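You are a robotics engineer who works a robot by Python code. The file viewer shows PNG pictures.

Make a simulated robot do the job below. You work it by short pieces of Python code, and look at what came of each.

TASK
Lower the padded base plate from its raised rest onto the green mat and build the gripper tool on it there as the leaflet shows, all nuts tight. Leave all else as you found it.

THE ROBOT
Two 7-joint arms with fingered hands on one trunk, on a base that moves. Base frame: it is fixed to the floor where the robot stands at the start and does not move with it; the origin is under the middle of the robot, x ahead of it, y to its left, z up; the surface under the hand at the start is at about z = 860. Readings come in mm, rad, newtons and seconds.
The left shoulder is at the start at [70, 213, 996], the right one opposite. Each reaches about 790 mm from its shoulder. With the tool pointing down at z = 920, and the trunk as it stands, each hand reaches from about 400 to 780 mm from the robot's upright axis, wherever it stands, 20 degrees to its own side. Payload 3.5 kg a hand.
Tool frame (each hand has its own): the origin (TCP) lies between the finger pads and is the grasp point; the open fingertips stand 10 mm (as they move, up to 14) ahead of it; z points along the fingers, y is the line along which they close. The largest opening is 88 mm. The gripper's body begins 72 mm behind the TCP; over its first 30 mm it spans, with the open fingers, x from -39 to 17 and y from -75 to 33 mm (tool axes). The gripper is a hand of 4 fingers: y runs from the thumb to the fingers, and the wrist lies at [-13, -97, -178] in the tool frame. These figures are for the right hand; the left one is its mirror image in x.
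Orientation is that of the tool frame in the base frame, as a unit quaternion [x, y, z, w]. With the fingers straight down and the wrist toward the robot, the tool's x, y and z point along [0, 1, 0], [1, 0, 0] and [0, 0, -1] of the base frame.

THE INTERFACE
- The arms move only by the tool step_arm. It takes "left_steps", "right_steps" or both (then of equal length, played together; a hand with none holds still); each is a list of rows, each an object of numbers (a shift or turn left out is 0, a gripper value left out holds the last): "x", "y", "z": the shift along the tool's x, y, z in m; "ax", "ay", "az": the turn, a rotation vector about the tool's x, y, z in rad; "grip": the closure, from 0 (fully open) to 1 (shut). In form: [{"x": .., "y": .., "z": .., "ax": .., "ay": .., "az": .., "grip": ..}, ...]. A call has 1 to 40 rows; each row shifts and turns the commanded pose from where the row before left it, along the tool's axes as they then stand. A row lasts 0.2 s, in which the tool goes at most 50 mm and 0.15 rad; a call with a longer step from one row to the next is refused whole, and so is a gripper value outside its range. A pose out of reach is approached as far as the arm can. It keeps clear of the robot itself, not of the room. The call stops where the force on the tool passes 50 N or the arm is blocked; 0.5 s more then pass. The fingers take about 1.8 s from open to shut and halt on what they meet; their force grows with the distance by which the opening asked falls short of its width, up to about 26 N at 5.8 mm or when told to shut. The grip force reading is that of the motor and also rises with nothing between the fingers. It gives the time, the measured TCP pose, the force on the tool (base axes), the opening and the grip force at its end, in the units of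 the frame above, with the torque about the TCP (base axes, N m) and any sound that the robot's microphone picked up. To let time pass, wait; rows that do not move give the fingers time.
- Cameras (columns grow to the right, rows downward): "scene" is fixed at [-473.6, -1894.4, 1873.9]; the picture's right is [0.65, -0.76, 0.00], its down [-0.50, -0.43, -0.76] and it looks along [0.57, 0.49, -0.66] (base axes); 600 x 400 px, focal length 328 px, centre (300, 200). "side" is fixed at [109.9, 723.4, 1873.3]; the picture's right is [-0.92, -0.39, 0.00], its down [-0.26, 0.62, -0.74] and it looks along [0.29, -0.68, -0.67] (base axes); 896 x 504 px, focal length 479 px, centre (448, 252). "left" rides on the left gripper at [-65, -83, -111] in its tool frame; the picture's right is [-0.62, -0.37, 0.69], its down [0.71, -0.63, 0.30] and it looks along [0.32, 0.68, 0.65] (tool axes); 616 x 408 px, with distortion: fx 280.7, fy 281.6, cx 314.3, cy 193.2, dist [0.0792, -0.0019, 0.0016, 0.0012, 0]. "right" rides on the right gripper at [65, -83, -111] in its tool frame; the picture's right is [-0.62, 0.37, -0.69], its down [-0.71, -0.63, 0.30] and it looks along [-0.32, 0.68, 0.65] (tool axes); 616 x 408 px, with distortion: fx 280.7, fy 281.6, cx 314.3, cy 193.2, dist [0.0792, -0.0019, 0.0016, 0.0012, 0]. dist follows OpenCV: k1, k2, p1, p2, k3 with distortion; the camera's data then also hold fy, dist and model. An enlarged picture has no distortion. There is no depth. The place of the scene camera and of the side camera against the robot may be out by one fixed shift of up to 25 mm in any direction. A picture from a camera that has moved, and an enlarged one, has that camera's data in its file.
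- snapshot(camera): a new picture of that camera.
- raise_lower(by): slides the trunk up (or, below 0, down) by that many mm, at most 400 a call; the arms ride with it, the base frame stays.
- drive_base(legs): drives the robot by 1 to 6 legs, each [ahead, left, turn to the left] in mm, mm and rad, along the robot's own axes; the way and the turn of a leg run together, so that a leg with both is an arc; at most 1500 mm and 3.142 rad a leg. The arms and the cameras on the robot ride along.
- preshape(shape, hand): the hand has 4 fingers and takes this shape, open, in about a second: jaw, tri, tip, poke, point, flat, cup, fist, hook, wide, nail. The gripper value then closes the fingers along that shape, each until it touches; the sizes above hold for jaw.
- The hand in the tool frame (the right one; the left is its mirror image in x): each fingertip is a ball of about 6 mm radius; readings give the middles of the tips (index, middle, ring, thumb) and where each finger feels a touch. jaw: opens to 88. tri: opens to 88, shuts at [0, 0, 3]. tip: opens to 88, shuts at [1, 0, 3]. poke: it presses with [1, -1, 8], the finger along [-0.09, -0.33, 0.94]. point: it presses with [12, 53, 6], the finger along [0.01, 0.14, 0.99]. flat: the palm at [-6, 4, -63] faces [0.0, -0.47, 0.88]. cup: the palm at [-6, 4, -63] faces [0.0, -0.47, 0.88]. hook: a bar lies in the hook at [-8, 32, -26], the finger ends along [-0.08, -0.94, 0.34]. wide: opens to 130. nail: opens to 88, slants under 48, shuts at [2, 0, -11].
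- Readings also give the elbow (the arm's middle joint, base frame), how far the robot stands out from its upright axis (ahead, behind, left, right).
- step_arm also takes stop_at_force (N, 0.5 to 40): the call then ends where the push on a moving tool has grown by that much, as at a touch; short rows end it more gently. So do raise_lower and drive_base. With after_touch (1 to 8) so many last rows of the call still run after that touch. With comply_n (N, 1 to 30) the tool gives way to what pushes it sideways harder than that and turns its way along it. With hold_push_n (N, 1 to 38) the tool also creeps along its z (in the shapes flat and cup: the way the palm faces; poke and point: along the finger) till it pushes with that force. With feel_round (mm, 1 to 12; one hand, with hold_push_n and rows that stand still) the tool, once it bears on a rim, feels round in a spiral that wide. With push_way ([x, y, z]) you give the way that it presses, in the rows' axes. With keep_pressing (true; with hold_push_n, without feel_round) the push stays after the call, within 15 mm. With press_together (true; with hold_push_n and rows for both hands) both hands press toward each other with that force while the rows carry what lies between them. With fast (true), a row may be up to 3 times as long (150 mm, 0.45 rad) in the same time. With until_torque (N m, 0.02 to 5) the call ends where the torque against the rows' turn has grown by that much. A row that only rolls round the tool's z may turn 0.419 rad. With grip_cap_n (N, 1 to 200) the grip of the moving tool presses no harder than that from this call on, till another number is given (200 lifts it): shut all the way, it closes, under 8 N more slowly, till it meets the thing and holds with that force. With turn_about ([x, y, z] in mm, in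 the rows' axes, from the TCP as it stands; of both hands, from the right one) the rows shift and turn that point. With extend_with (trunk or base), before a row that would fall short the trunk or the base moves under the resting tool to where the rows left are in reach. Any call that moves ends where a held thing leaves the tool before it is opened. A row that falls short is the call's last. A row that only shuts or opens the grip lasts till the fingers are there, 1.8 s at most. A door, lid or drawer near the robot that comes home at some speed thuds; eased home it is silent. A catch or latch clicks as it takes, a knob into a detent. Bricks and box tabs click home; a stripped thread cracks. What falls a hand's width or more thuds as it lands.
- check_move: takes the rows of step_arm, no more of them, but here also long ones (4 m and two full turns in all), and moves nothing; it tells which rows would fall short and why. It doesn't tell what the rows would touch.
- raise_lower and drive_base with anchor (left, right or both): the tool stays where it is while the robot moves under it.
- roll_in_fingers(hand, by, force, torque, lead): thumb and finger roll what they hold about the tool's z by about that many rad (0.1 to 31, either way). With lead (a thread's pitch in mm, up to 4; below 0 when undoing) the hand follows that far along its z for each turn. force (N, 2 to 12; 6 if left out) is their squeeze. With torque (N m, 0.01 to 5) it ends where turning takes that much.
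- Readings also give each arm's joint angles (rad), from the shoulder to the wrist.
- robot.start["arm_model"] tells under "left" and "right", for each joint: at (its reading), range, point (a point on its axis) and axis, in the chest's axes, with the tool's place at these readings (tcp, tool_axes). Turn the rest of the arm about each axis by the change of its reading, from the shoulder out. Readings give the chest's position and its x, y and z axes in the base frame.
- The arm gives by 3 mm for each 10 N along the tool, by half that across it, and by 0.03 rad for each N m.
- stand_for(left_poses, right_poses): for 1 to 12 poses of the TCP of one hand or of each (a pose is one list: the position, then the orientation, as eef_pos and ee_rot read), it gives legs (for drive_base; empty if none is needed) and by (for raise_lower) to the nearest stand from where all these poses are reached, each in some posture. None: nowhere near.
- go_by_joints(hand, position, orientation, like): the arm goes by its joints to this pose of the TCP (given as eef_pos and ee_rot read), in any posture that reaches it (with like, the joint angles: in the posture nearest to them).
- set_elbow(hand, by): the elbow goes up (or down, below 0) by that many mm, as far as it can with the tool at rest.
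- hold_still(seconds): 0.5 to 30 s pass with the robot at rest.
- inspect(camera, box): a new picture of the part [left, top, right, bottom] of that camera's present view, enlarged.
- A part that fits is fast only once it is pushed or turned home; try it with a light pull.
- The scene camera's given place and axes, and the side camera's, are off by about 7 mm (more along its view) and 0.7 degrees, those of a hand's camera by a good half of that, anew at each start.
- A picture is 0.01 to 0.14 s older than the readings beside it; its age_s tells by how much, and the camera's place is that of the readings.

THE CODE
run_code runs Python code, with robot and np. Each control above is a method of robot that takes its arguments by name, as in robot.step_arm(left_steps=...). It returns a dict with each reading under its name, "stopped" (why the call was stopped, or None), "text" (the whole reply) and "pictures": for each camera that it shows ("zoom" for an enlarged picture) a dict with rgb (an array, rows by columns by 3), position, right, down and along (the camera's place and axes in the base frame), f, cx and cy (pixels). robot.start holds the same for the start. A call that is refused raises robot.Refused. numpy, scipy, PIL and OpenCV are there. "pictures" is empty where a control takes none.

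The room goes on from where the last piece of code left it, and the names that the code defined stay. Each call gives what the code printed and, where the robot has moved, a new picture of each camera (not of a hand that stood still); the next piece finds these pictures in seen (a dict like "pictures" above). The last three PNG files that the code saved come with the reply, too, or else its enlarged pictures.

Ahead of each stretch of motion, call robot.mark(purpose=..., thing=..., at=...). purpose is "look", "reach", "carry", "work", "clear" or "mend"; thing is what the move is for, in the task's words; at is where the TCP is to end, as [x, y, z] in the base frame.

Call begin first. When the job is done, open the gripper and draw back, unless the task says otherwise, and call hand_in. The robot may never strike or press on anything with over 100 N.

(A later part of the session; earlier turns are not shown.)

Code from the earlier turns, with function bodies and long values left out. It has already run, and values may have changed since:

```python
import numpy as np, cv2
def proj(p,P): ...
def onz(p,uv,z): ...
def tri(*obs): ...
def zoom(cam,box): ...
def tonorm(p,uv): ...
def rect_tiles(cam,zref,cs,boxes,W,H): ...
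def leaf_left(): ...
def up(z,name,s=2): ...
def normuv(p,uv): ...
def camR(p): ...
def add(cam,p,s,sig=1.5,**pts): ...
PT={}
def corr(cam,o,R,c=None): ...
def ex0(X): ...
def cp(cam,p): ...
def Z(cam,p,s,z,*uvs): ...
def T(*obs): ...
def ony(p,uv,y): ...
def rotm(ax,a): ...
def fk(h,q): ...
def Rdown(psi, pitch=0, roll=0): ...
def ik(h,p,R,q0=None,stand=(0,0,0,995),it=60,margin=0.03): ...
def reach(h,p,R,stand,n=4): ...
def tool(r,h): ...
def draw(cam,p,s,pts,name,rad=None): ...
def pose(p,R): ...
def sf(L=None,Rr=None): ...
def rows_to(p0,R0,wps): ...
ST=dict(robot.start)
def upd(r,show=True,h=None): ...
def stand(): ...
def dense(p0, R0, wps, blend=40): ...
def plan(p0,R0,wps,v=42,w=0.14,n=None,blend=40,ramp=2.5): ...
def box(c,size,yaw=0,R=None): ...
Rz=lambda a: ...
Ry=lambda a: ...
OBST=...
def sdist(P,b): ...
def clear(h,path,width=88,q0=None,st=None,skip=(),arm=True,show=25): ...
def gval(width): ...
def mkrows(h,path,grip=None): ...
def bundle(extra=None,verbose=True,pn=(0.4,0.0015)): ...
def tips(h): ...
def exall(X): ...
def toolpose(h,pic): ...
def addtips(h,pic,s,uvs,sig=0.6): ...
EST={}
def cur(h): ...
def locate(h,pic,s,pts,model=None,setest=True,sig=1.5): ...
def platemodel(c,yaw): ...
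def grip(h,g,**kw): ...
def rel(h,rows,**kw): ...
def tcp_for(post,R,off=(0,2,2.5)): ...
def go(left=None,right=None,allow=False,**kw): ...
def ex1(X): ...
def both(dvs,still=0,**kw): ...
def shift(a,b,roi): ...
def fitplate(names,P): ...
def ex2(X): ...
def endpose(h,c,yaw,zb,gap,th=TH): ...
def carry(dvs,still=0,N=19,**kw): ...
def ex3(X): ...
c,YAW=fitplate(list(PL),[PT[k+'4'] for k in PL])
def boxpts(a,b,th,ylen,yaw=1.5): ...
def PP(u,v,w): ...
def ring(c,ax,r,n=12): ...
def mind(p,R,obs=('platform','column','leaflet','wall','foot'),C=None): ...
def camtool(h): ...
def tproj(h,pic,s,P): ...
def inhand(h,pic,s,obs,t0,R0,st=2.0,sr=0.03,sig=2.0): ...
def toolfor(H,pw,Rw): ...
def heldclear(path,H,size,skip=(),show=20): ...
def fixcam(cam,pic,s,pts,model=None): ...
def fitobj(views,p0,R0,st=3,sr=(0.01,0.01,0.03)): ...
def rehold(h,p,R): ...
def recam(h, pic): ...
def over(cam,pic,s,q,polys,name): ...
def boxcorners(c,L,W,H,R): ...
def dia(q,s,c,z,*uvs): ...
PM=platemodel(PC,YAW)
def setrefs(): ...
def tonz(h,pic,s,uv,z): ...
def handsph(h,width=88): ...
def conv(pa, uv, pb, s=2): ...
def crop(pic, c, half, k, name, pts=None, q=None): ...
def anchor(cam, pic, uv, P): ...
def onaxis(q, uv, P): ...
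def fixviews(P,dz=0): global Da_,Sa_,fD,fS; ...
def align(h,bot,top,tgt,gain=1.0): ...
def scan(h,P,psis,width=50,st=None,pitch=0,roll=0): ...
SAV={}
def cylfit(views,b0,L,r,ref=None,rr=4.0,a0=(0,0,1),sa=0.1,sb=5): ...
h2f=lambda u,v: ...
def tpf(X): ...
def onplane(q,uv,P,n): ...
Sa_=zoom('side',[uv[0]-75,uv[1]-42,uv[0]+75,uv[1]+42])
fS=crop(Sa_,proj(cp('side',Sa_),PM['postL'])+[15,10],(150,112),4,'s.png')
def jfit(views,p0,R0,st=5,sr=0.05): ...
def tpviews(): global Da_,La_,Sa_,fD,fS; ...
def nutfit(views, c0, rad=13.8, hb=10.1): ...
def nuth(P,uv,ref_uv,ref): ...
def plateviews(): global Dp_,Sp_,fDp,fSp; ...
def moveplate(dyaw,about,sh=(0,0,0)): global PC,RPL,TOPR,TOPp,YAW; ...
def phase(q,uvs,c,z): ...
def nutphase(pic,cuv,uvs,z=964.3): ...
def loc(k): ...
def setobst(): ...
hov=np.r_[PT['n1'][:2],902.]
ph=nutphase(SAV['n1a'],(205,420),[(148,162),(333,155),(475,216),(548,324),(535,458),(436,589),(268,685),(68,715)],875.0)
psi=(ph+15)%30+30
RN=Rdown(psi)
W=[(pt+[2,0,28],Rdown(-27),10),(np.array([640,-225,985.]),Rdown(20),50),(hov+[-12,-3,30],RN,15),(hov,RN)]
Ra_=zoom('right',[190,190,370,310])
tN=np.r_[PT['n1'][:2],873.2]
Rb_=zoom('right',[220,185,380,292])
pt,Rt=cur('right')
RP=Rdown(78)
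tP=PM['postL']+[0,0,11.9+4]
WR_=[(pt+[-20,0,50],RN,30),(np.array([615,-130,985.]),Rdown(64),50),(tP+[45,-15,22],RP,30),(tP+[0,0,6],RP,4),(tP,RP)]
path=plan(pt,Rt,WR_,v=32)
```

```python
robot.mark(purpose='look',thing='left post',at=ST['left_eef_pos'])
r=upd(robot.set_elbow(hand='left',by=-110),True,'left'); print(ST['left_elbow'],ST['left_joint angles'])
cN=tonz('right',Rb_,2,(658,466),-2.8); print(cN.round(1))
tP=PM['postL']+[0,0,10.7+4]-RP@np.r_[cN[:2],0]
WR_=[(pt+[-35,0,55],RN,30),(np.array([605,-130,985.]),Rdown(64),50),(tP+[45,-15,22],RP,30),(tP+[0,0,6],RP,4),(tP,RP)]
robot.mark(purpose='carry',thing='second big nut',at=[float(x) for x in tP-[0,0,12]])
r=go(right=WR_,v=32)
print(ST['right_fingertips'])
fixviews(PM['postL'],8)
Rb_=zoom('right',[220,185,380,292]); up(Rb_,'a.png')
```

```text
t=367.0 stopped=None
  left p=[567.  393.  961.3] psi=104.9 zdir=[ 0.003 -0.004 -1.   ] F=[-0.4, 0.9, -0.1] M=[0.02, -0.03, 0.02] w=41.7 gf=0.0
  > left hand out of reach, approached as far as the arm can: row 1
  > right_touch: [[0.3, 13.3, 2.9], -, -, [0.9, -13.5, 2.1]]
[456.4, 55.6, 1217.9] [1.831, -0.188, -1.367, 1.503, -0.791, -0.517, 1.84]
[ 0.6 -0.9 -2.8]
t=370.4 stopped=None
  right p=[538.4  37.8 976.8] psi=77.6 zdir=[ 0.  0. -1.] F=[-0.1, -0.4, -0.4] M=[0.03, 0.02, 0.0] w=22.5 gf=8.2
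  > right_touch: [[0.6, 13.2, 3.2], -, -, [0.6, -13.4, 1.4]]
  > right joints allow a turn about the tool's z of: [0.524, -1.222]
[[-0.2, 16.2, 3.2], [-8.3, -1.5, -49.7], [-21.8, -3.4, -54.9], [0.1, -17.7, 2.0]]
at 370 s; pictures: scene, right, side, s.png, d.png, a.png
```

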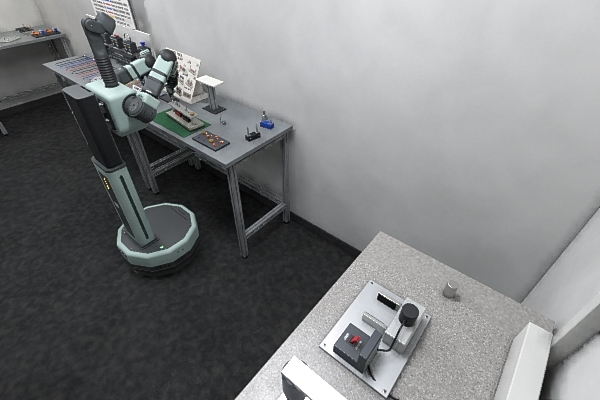

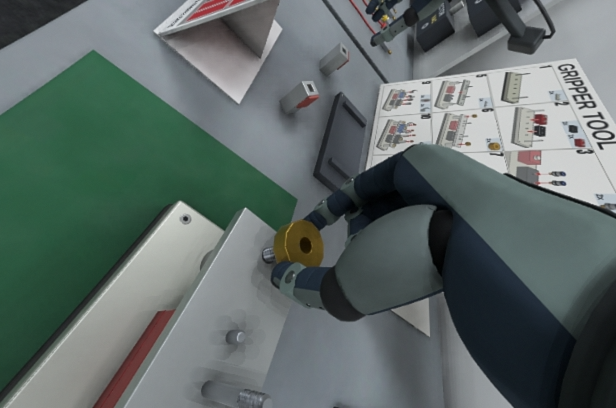

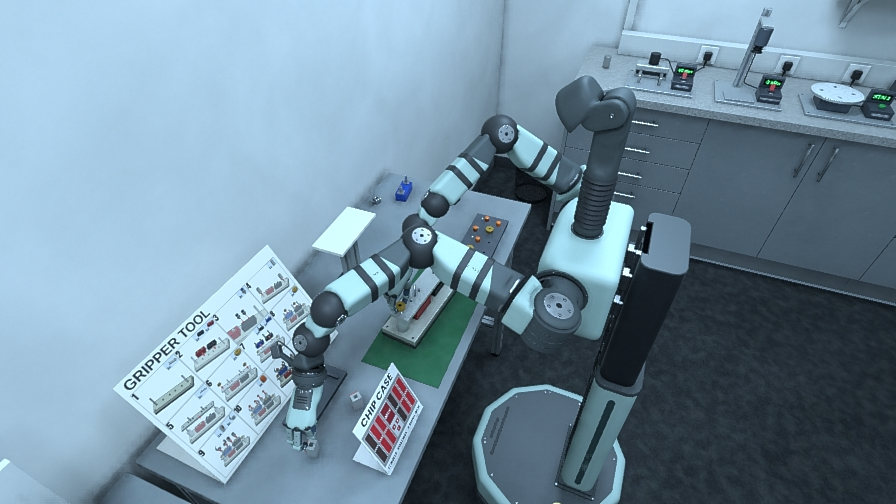

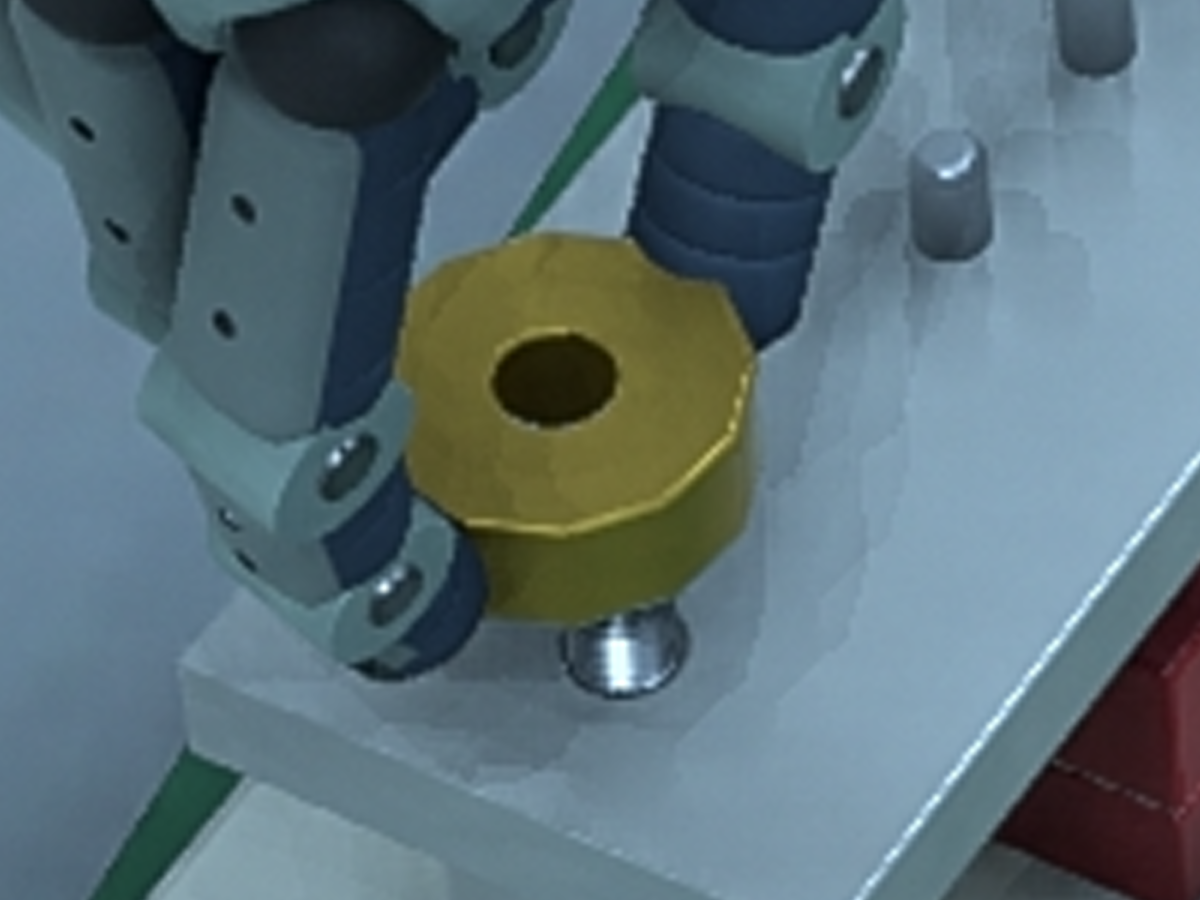

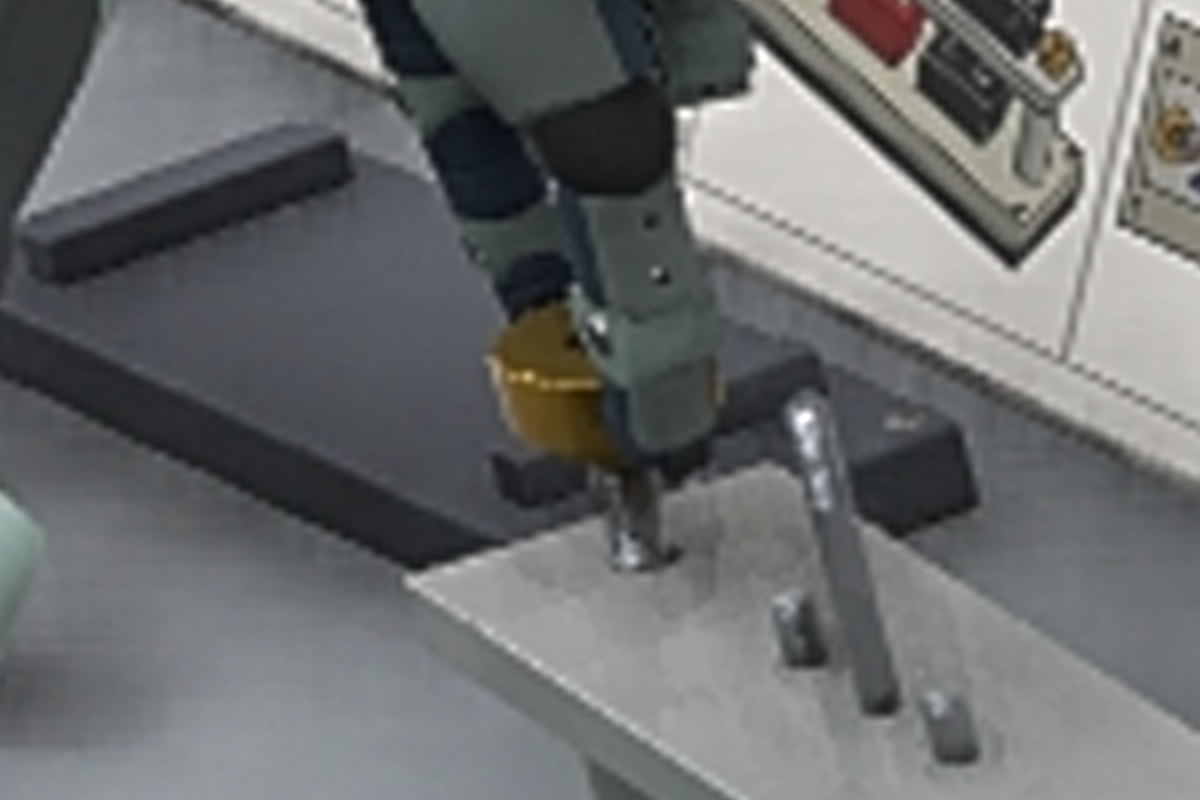

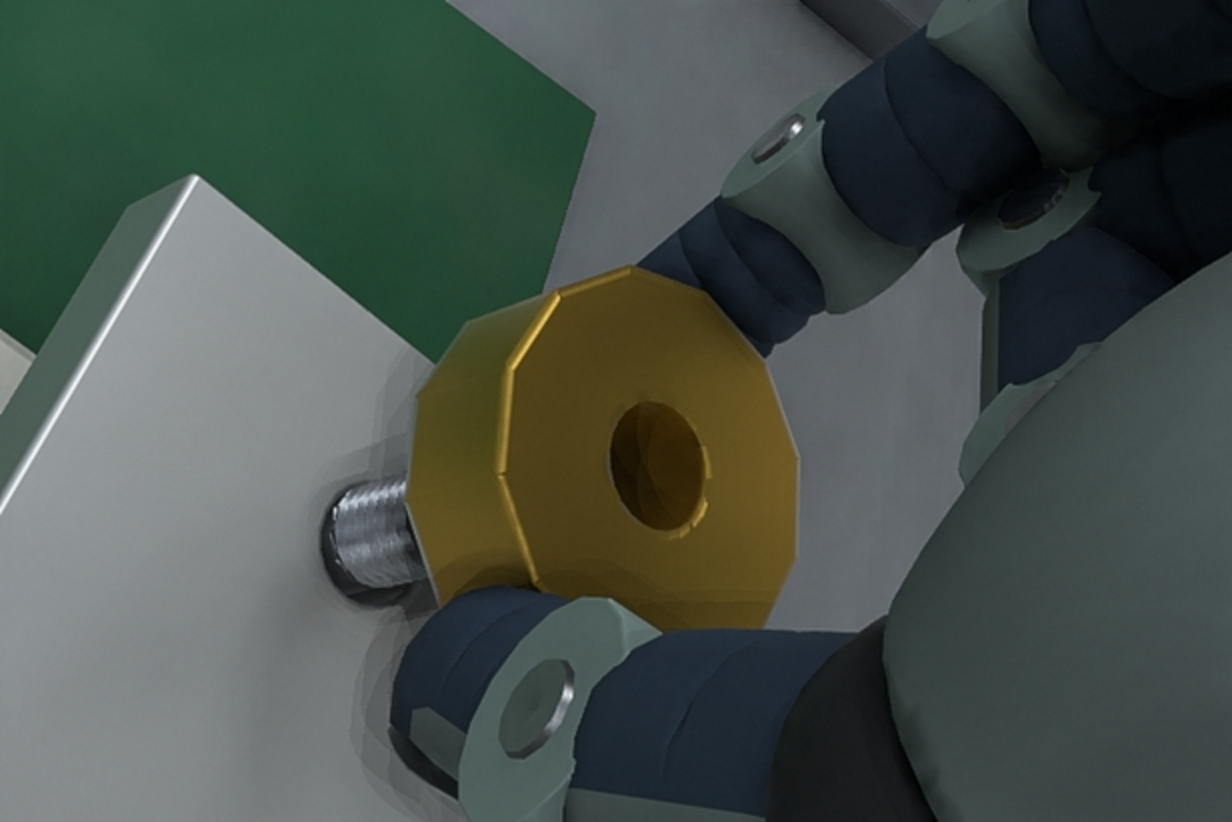

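```python
pn,Rn=nutfit([(cp('side',Sa_),fS,(555,380),[(538,234),(724,287),(755,358),(738,434),(663,503),(563,533)],[(743,527),(672,592),(572,624)],[('TthL',(625,650)),('TdA',(945,151)),('TFL',(178,660))],0.25,1,0.0005),
 (recam('right',Rb_),h2f,(659,466),[(558,294),(509,369),(501,474),(535,580),(632,266),(799,459),(798,557)],[(467,322),(417,395),(405,499)],[('TNL',(195,175)),('TthL',(371,544)),(PT['m_BL'],(595,112))],0.2,2,0.003)],PM['postL']+[3,1,16])
bot=pn-Rn[:,2]*13.5; print('bottom off',(bot-PM['postL']).round(2))
qq=anchor('right',Rb_,np.array([371,544])/2,PM['TthL'])
```

```text
view 0 [-0.1 -0.1  0.3 -0.3 -0.2 -0.  -0.1  0.  -0.3  0.2  0.1 -0.3  0.1 -0.3
 -0.1  0.4  0.1  0.3  0.2  0.1 -0.1 -0.2 -0.   0.1  0.1  0.1] shift [-0.2  0.2 -0.3] [ 0.01  0.   -0.  ]
   view 1 [ 0.  -0.   0.1 -0.2  0.1 -0.2 -0.   0.   0.1  0.2 -0.   0.  -0.  -0.1
 -0.1 -0.   0.   0.1 -0.   0.1  0.   0.1  0.  -0.3 -0.  -0.1 -0.   0.3] shift [ 1.   2.9 -0.8] [-0.4  -0.08 -0.44]
obj in plate frame [  1.89 123.67  89.61] rot vs R0 (world axes) deg [ 0.24 -0.04 -0.3 ] sd [0.15 0.15 0.23] [0.53 0.45 0.31]
phase 0.6 axis [-0.001 -0.004  1.   ]
bottom off [2.07 1.95 2.41]
at 370 s; pictures: none, as the robot has not moved
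```

```python
p1,R1=align('right',bot,pn,PM['postL']+[0.2,0.1,1.0],0.5)
r=go(right=[(p1,R1,0.5),(p1-[0,0,11],R1)],v=1.8,w=0.03,stop_at_force=2.8,allow=True)
print(ST['right_fingertips'],p1)
fixviews(PM['postL'],8)
Rb_=zoom('right',[220,185,380,292]); up(Rb_,'a.png')
```

```text
t=372.6 stopped=None
  right p=[535.3  36.  965.1] psi=77.5 zdir=[ 0.  0. -1.] F=[0.1, 0.3, 0.9] M=[-0.02, 0.02, -0.01] w=22.5 gf=8.6
  > right_touch: [[0.3, 12.7, 3.6], -, -, [0.0, -12.8, 2.0]]
  > right joints allow a turn about the tool's z of: [0.524, -1.222]
[[-0.2, 16.2, 3.2], [-8.3, -1.5, -49.7], [-21.8, -3.4, -54.9], [0.1, -17.7, 2.0]] [533.31330058  35.99734946 977.69241089]
at 373 s; pictures: scene, right, side, s.png, d.png, a.png
```

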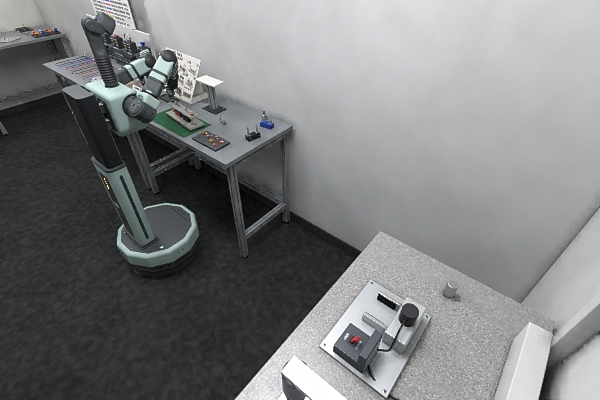

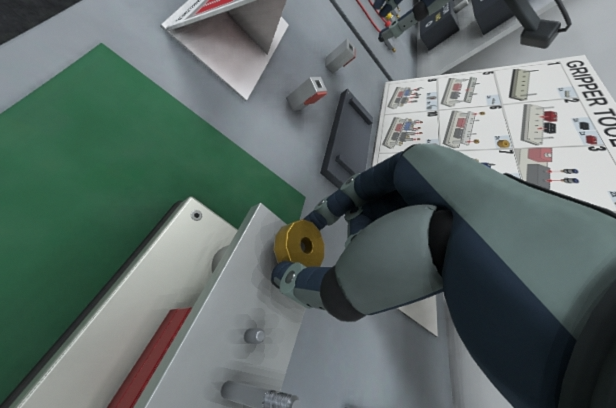

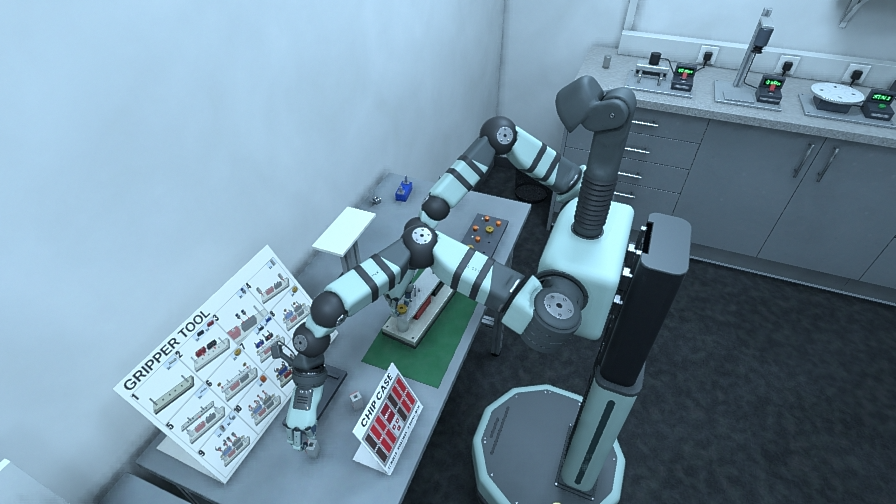

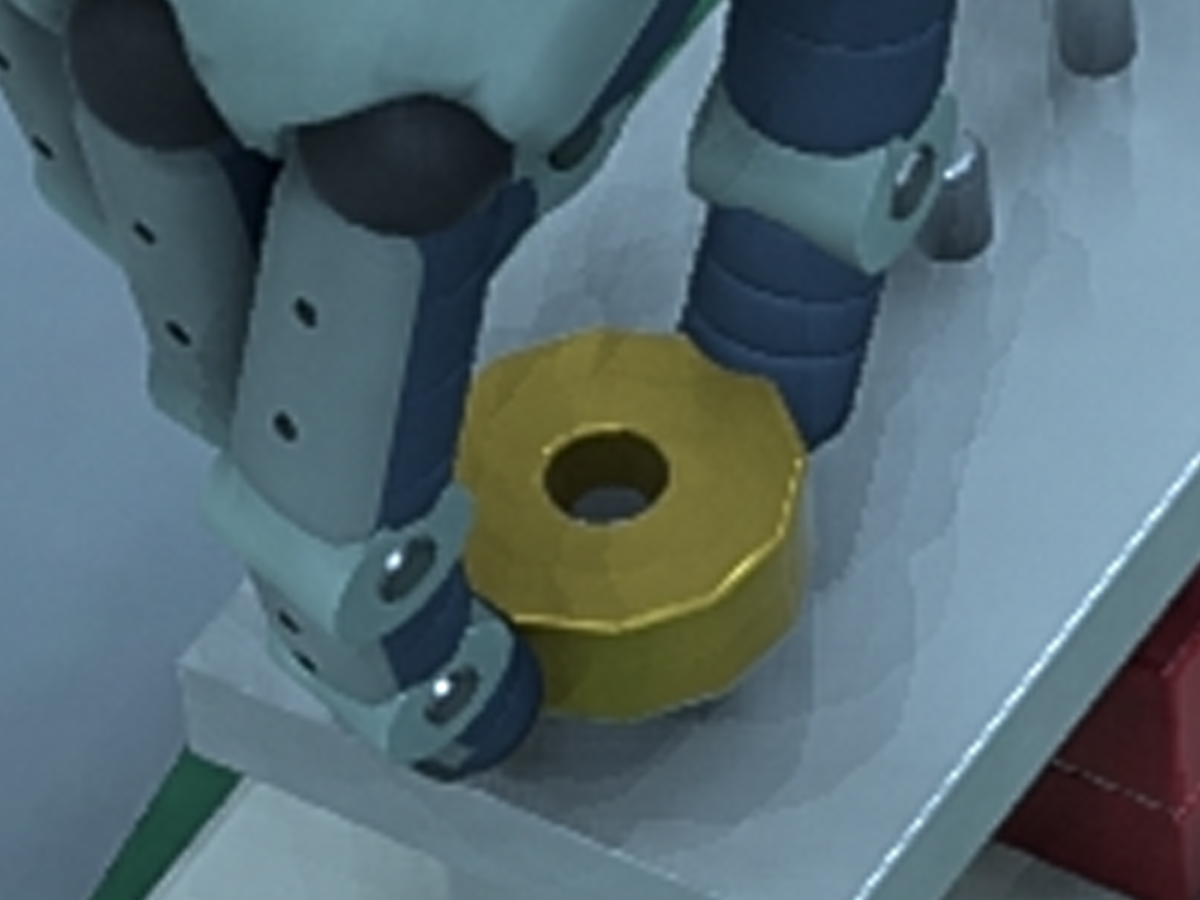

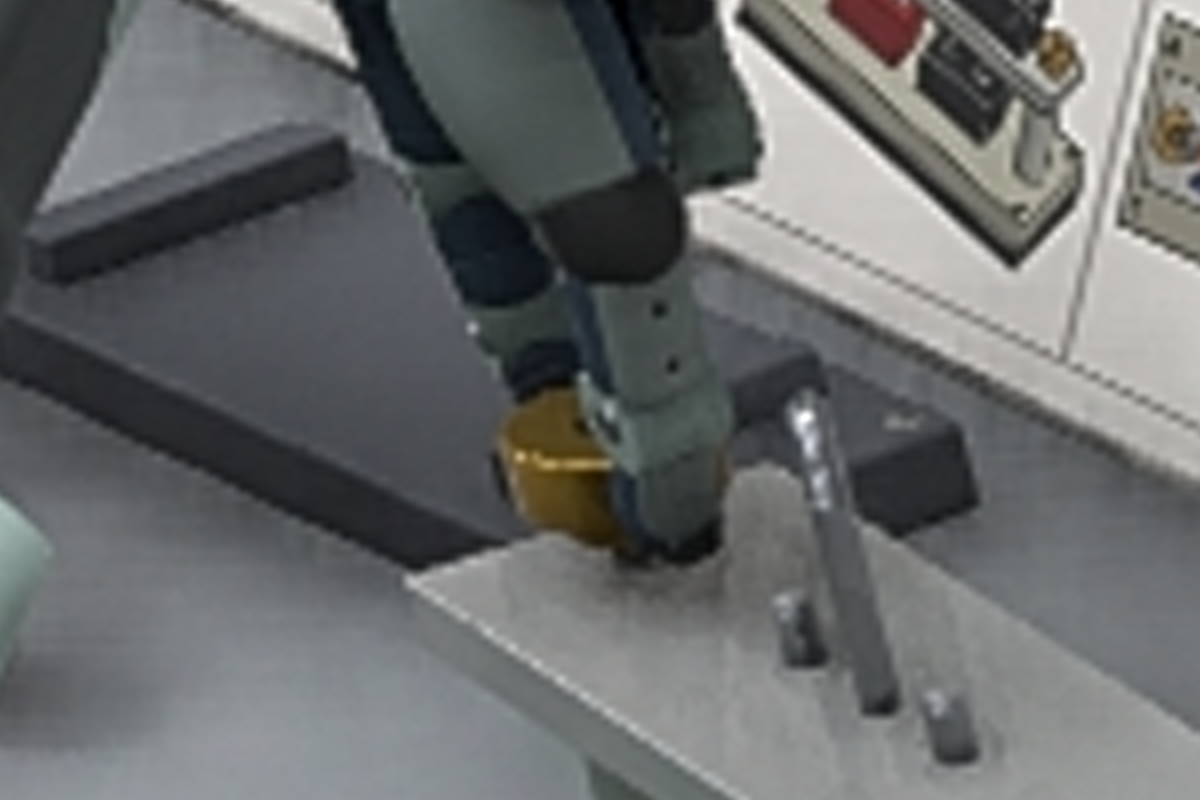

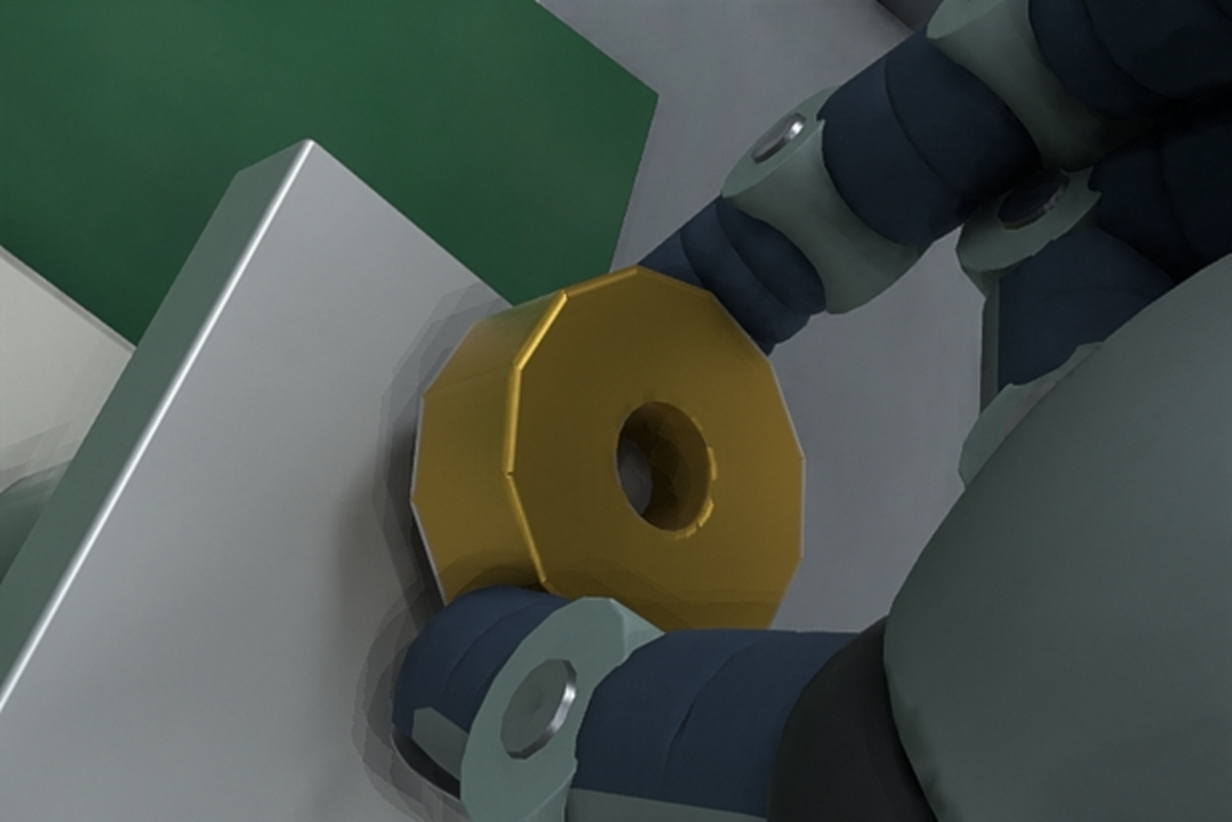

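```python
print(nuth(PM['postL'],(607,475),(625,650),PM['TthL']))
robot.mark(purpose='work',thing='second big nut',at=[float(x) for x in PM['postL']-[0,0,2.5]])
r=upd(robot.roll_in_fingers(hand='right',by=31,force=10,torque=0.07,lead=1.25),True,'right'); EST.pop('right',None)
print(ST['right_fingertips'])
fixviews(PM['postL'],8)
Rb_=zoom('right',[220,185,380,292]); up(Rb_,'a.png')
```

```text
[534.36  36.98 969.36]
t=431.9 stopped=None
  right p=[534.4  36.1 961.7] psi=77.5 zdir=[ 0.  0. -1.] F=[0.2, -0.1, 0.9] M=[0.01, 0.02, -0.01] w=29.0 gf=0.2
  > fingers rolled: 22.358
  > strokes: 30
[[-1.4, 21.0, 3.4], [-7.4, -1.6, -43.1], [-20.6, -4.3, -49.9], [1.4, -21.2, 2.1]]
at 432 s; pictures: scene, right, side, s.png, d.png, a.png
```

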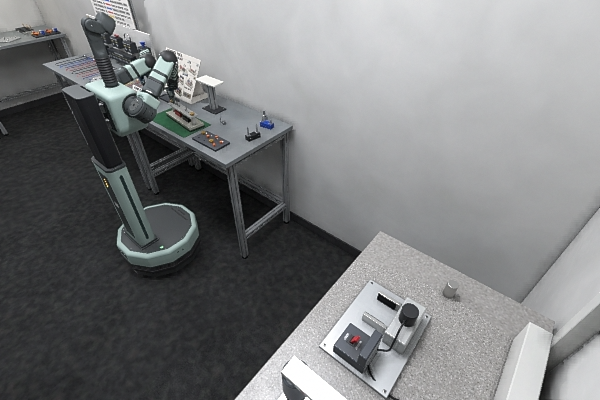

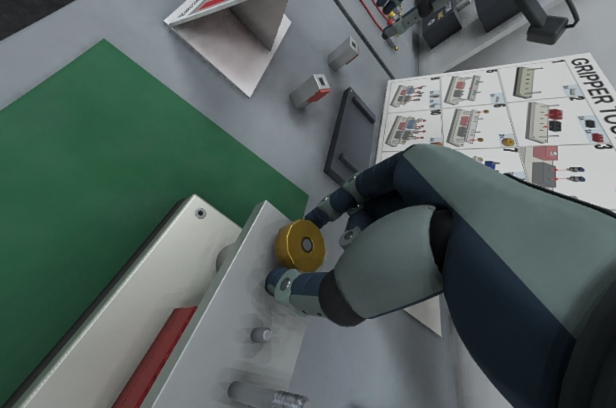

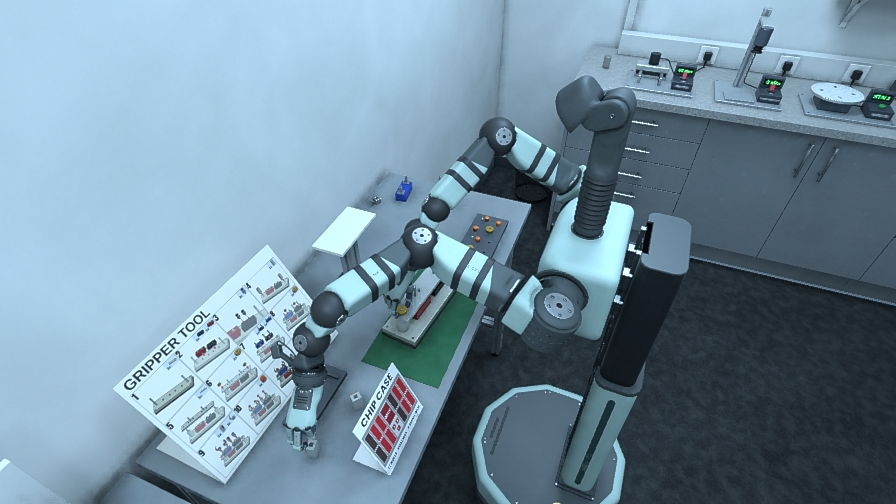

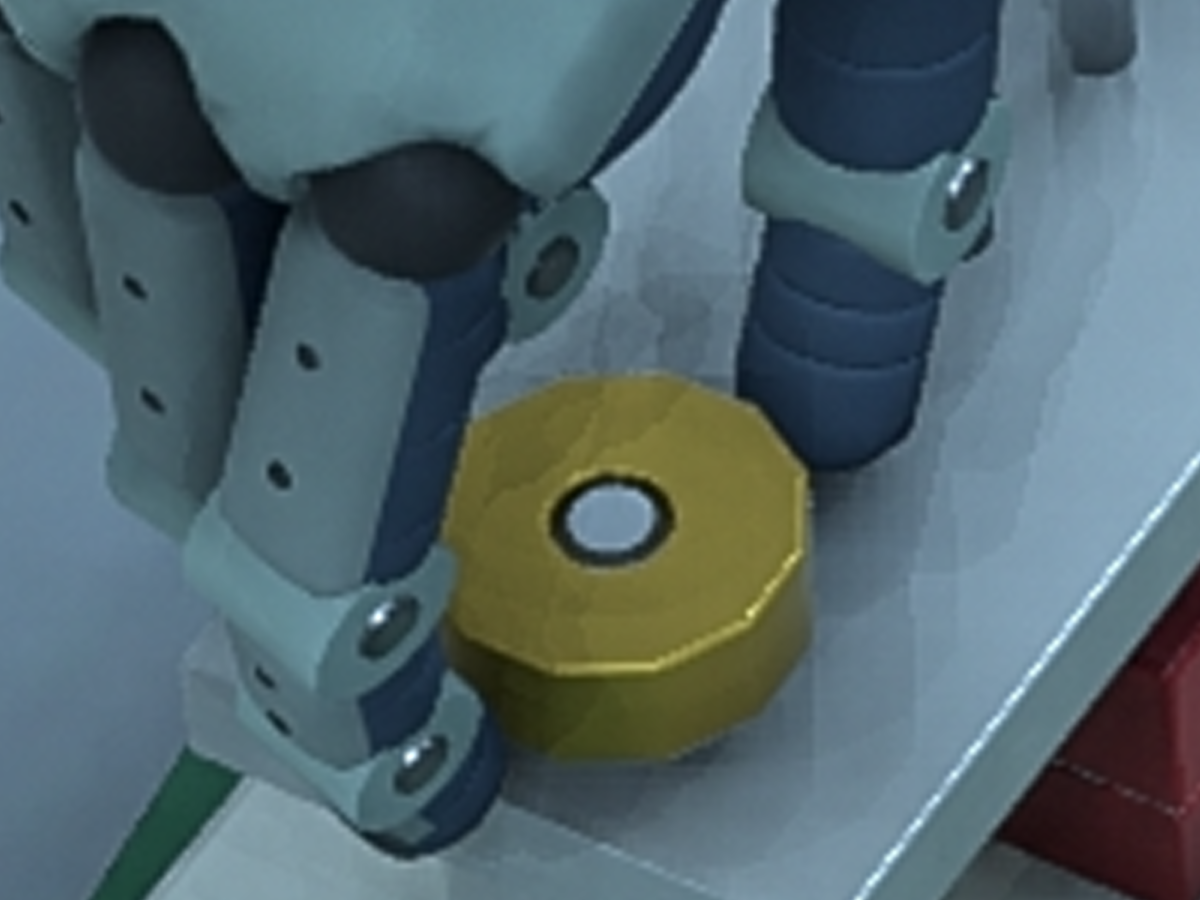

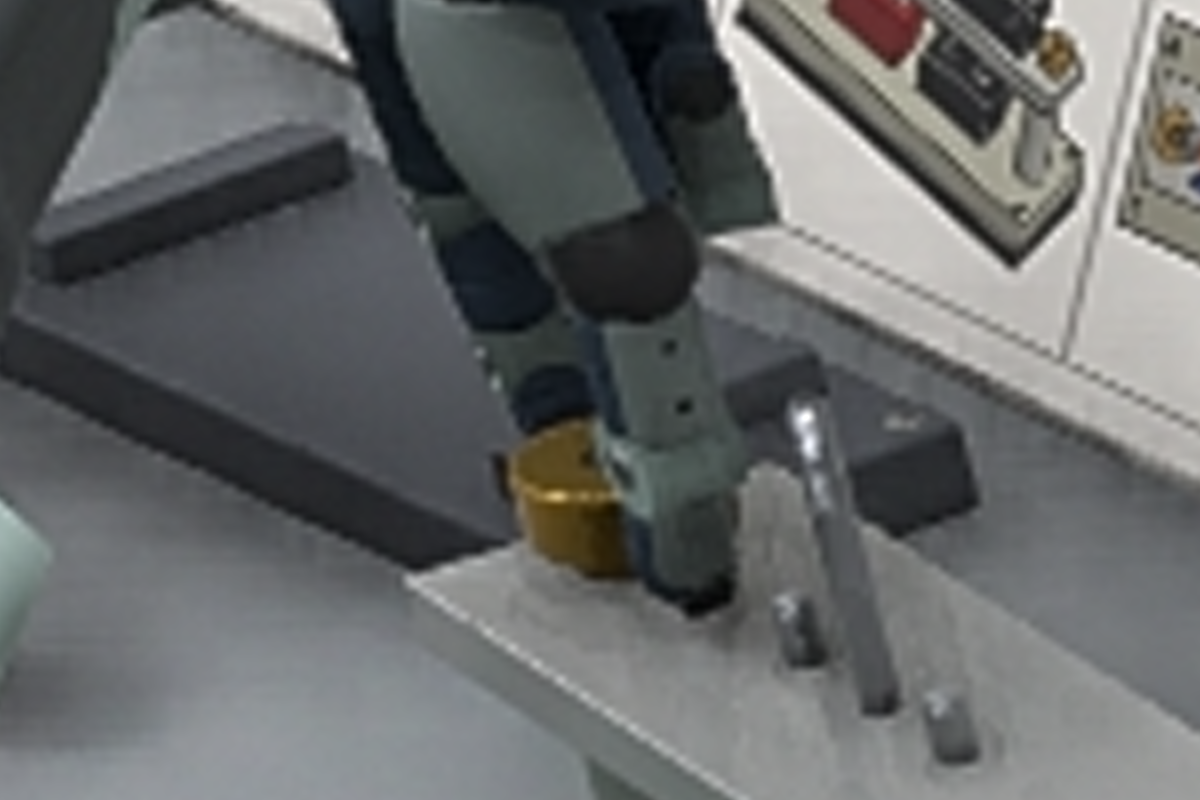

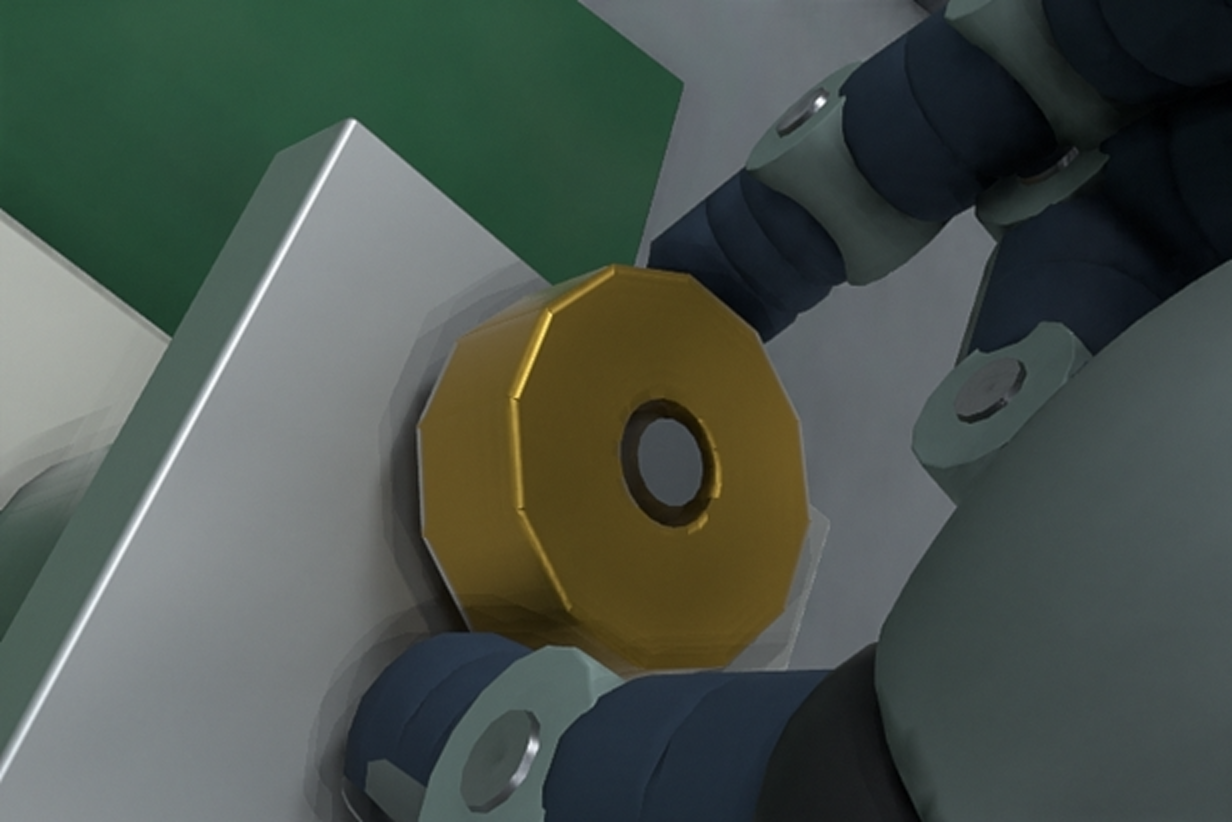

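```python
print(nuth(PM['postL'],(611,521),(625,650),PM['TthL']), nutphase(Rb_,(669,463),[(551,314),(515,400),(521,509),(615,265),(692,274),(801,420),(810,523)],964.5))
r=upd(robot.roll_in_fingers(hand='right',by=6,force=12,torque=0.07,lead=1.25),True,'right'); EST.pop('right',None)
print(ST['right_fingertips'])
fixviews(PM['postL'],8)
Rb_=zoom('right',[220,185,380,292]); up(Rb_,'a.png')
```

```text
[11.4 11.2 10.8 10.6 10.3 11.4 10.5] [13.5 13.6 13.7 14.  14.2 14.1 13.9]
[534.41  37.01 964.51] 10.9
t=439.2 stopped=the twist at the wrist rose to the torque asked for
  right p=[535.8  36.4 960.3] psi=77.6 zdir=[ 0.  0. -1.] F=[-0.5, 0.6, 0.7] M=[0.03, 0.0, 0.02] w=31.2 gf=0.0
  > left_mean force: [0.05, 0.14, -0.03]
  > right_mean force: [0.88, 0.72, 0.22]
  > fingers rolled: 1.484
  > strokes: 2
  > stopped: the twist at the wrist rose to the torque asked for
[[0.6, 21.4, 3.6], [-7.4, -1.6, -43.1], [-20.6, -5.3, -49.8], [1.4, -21.2, 2.1]]
at 439 s; pictures: scene, side, s.png, d.png, a.png
```

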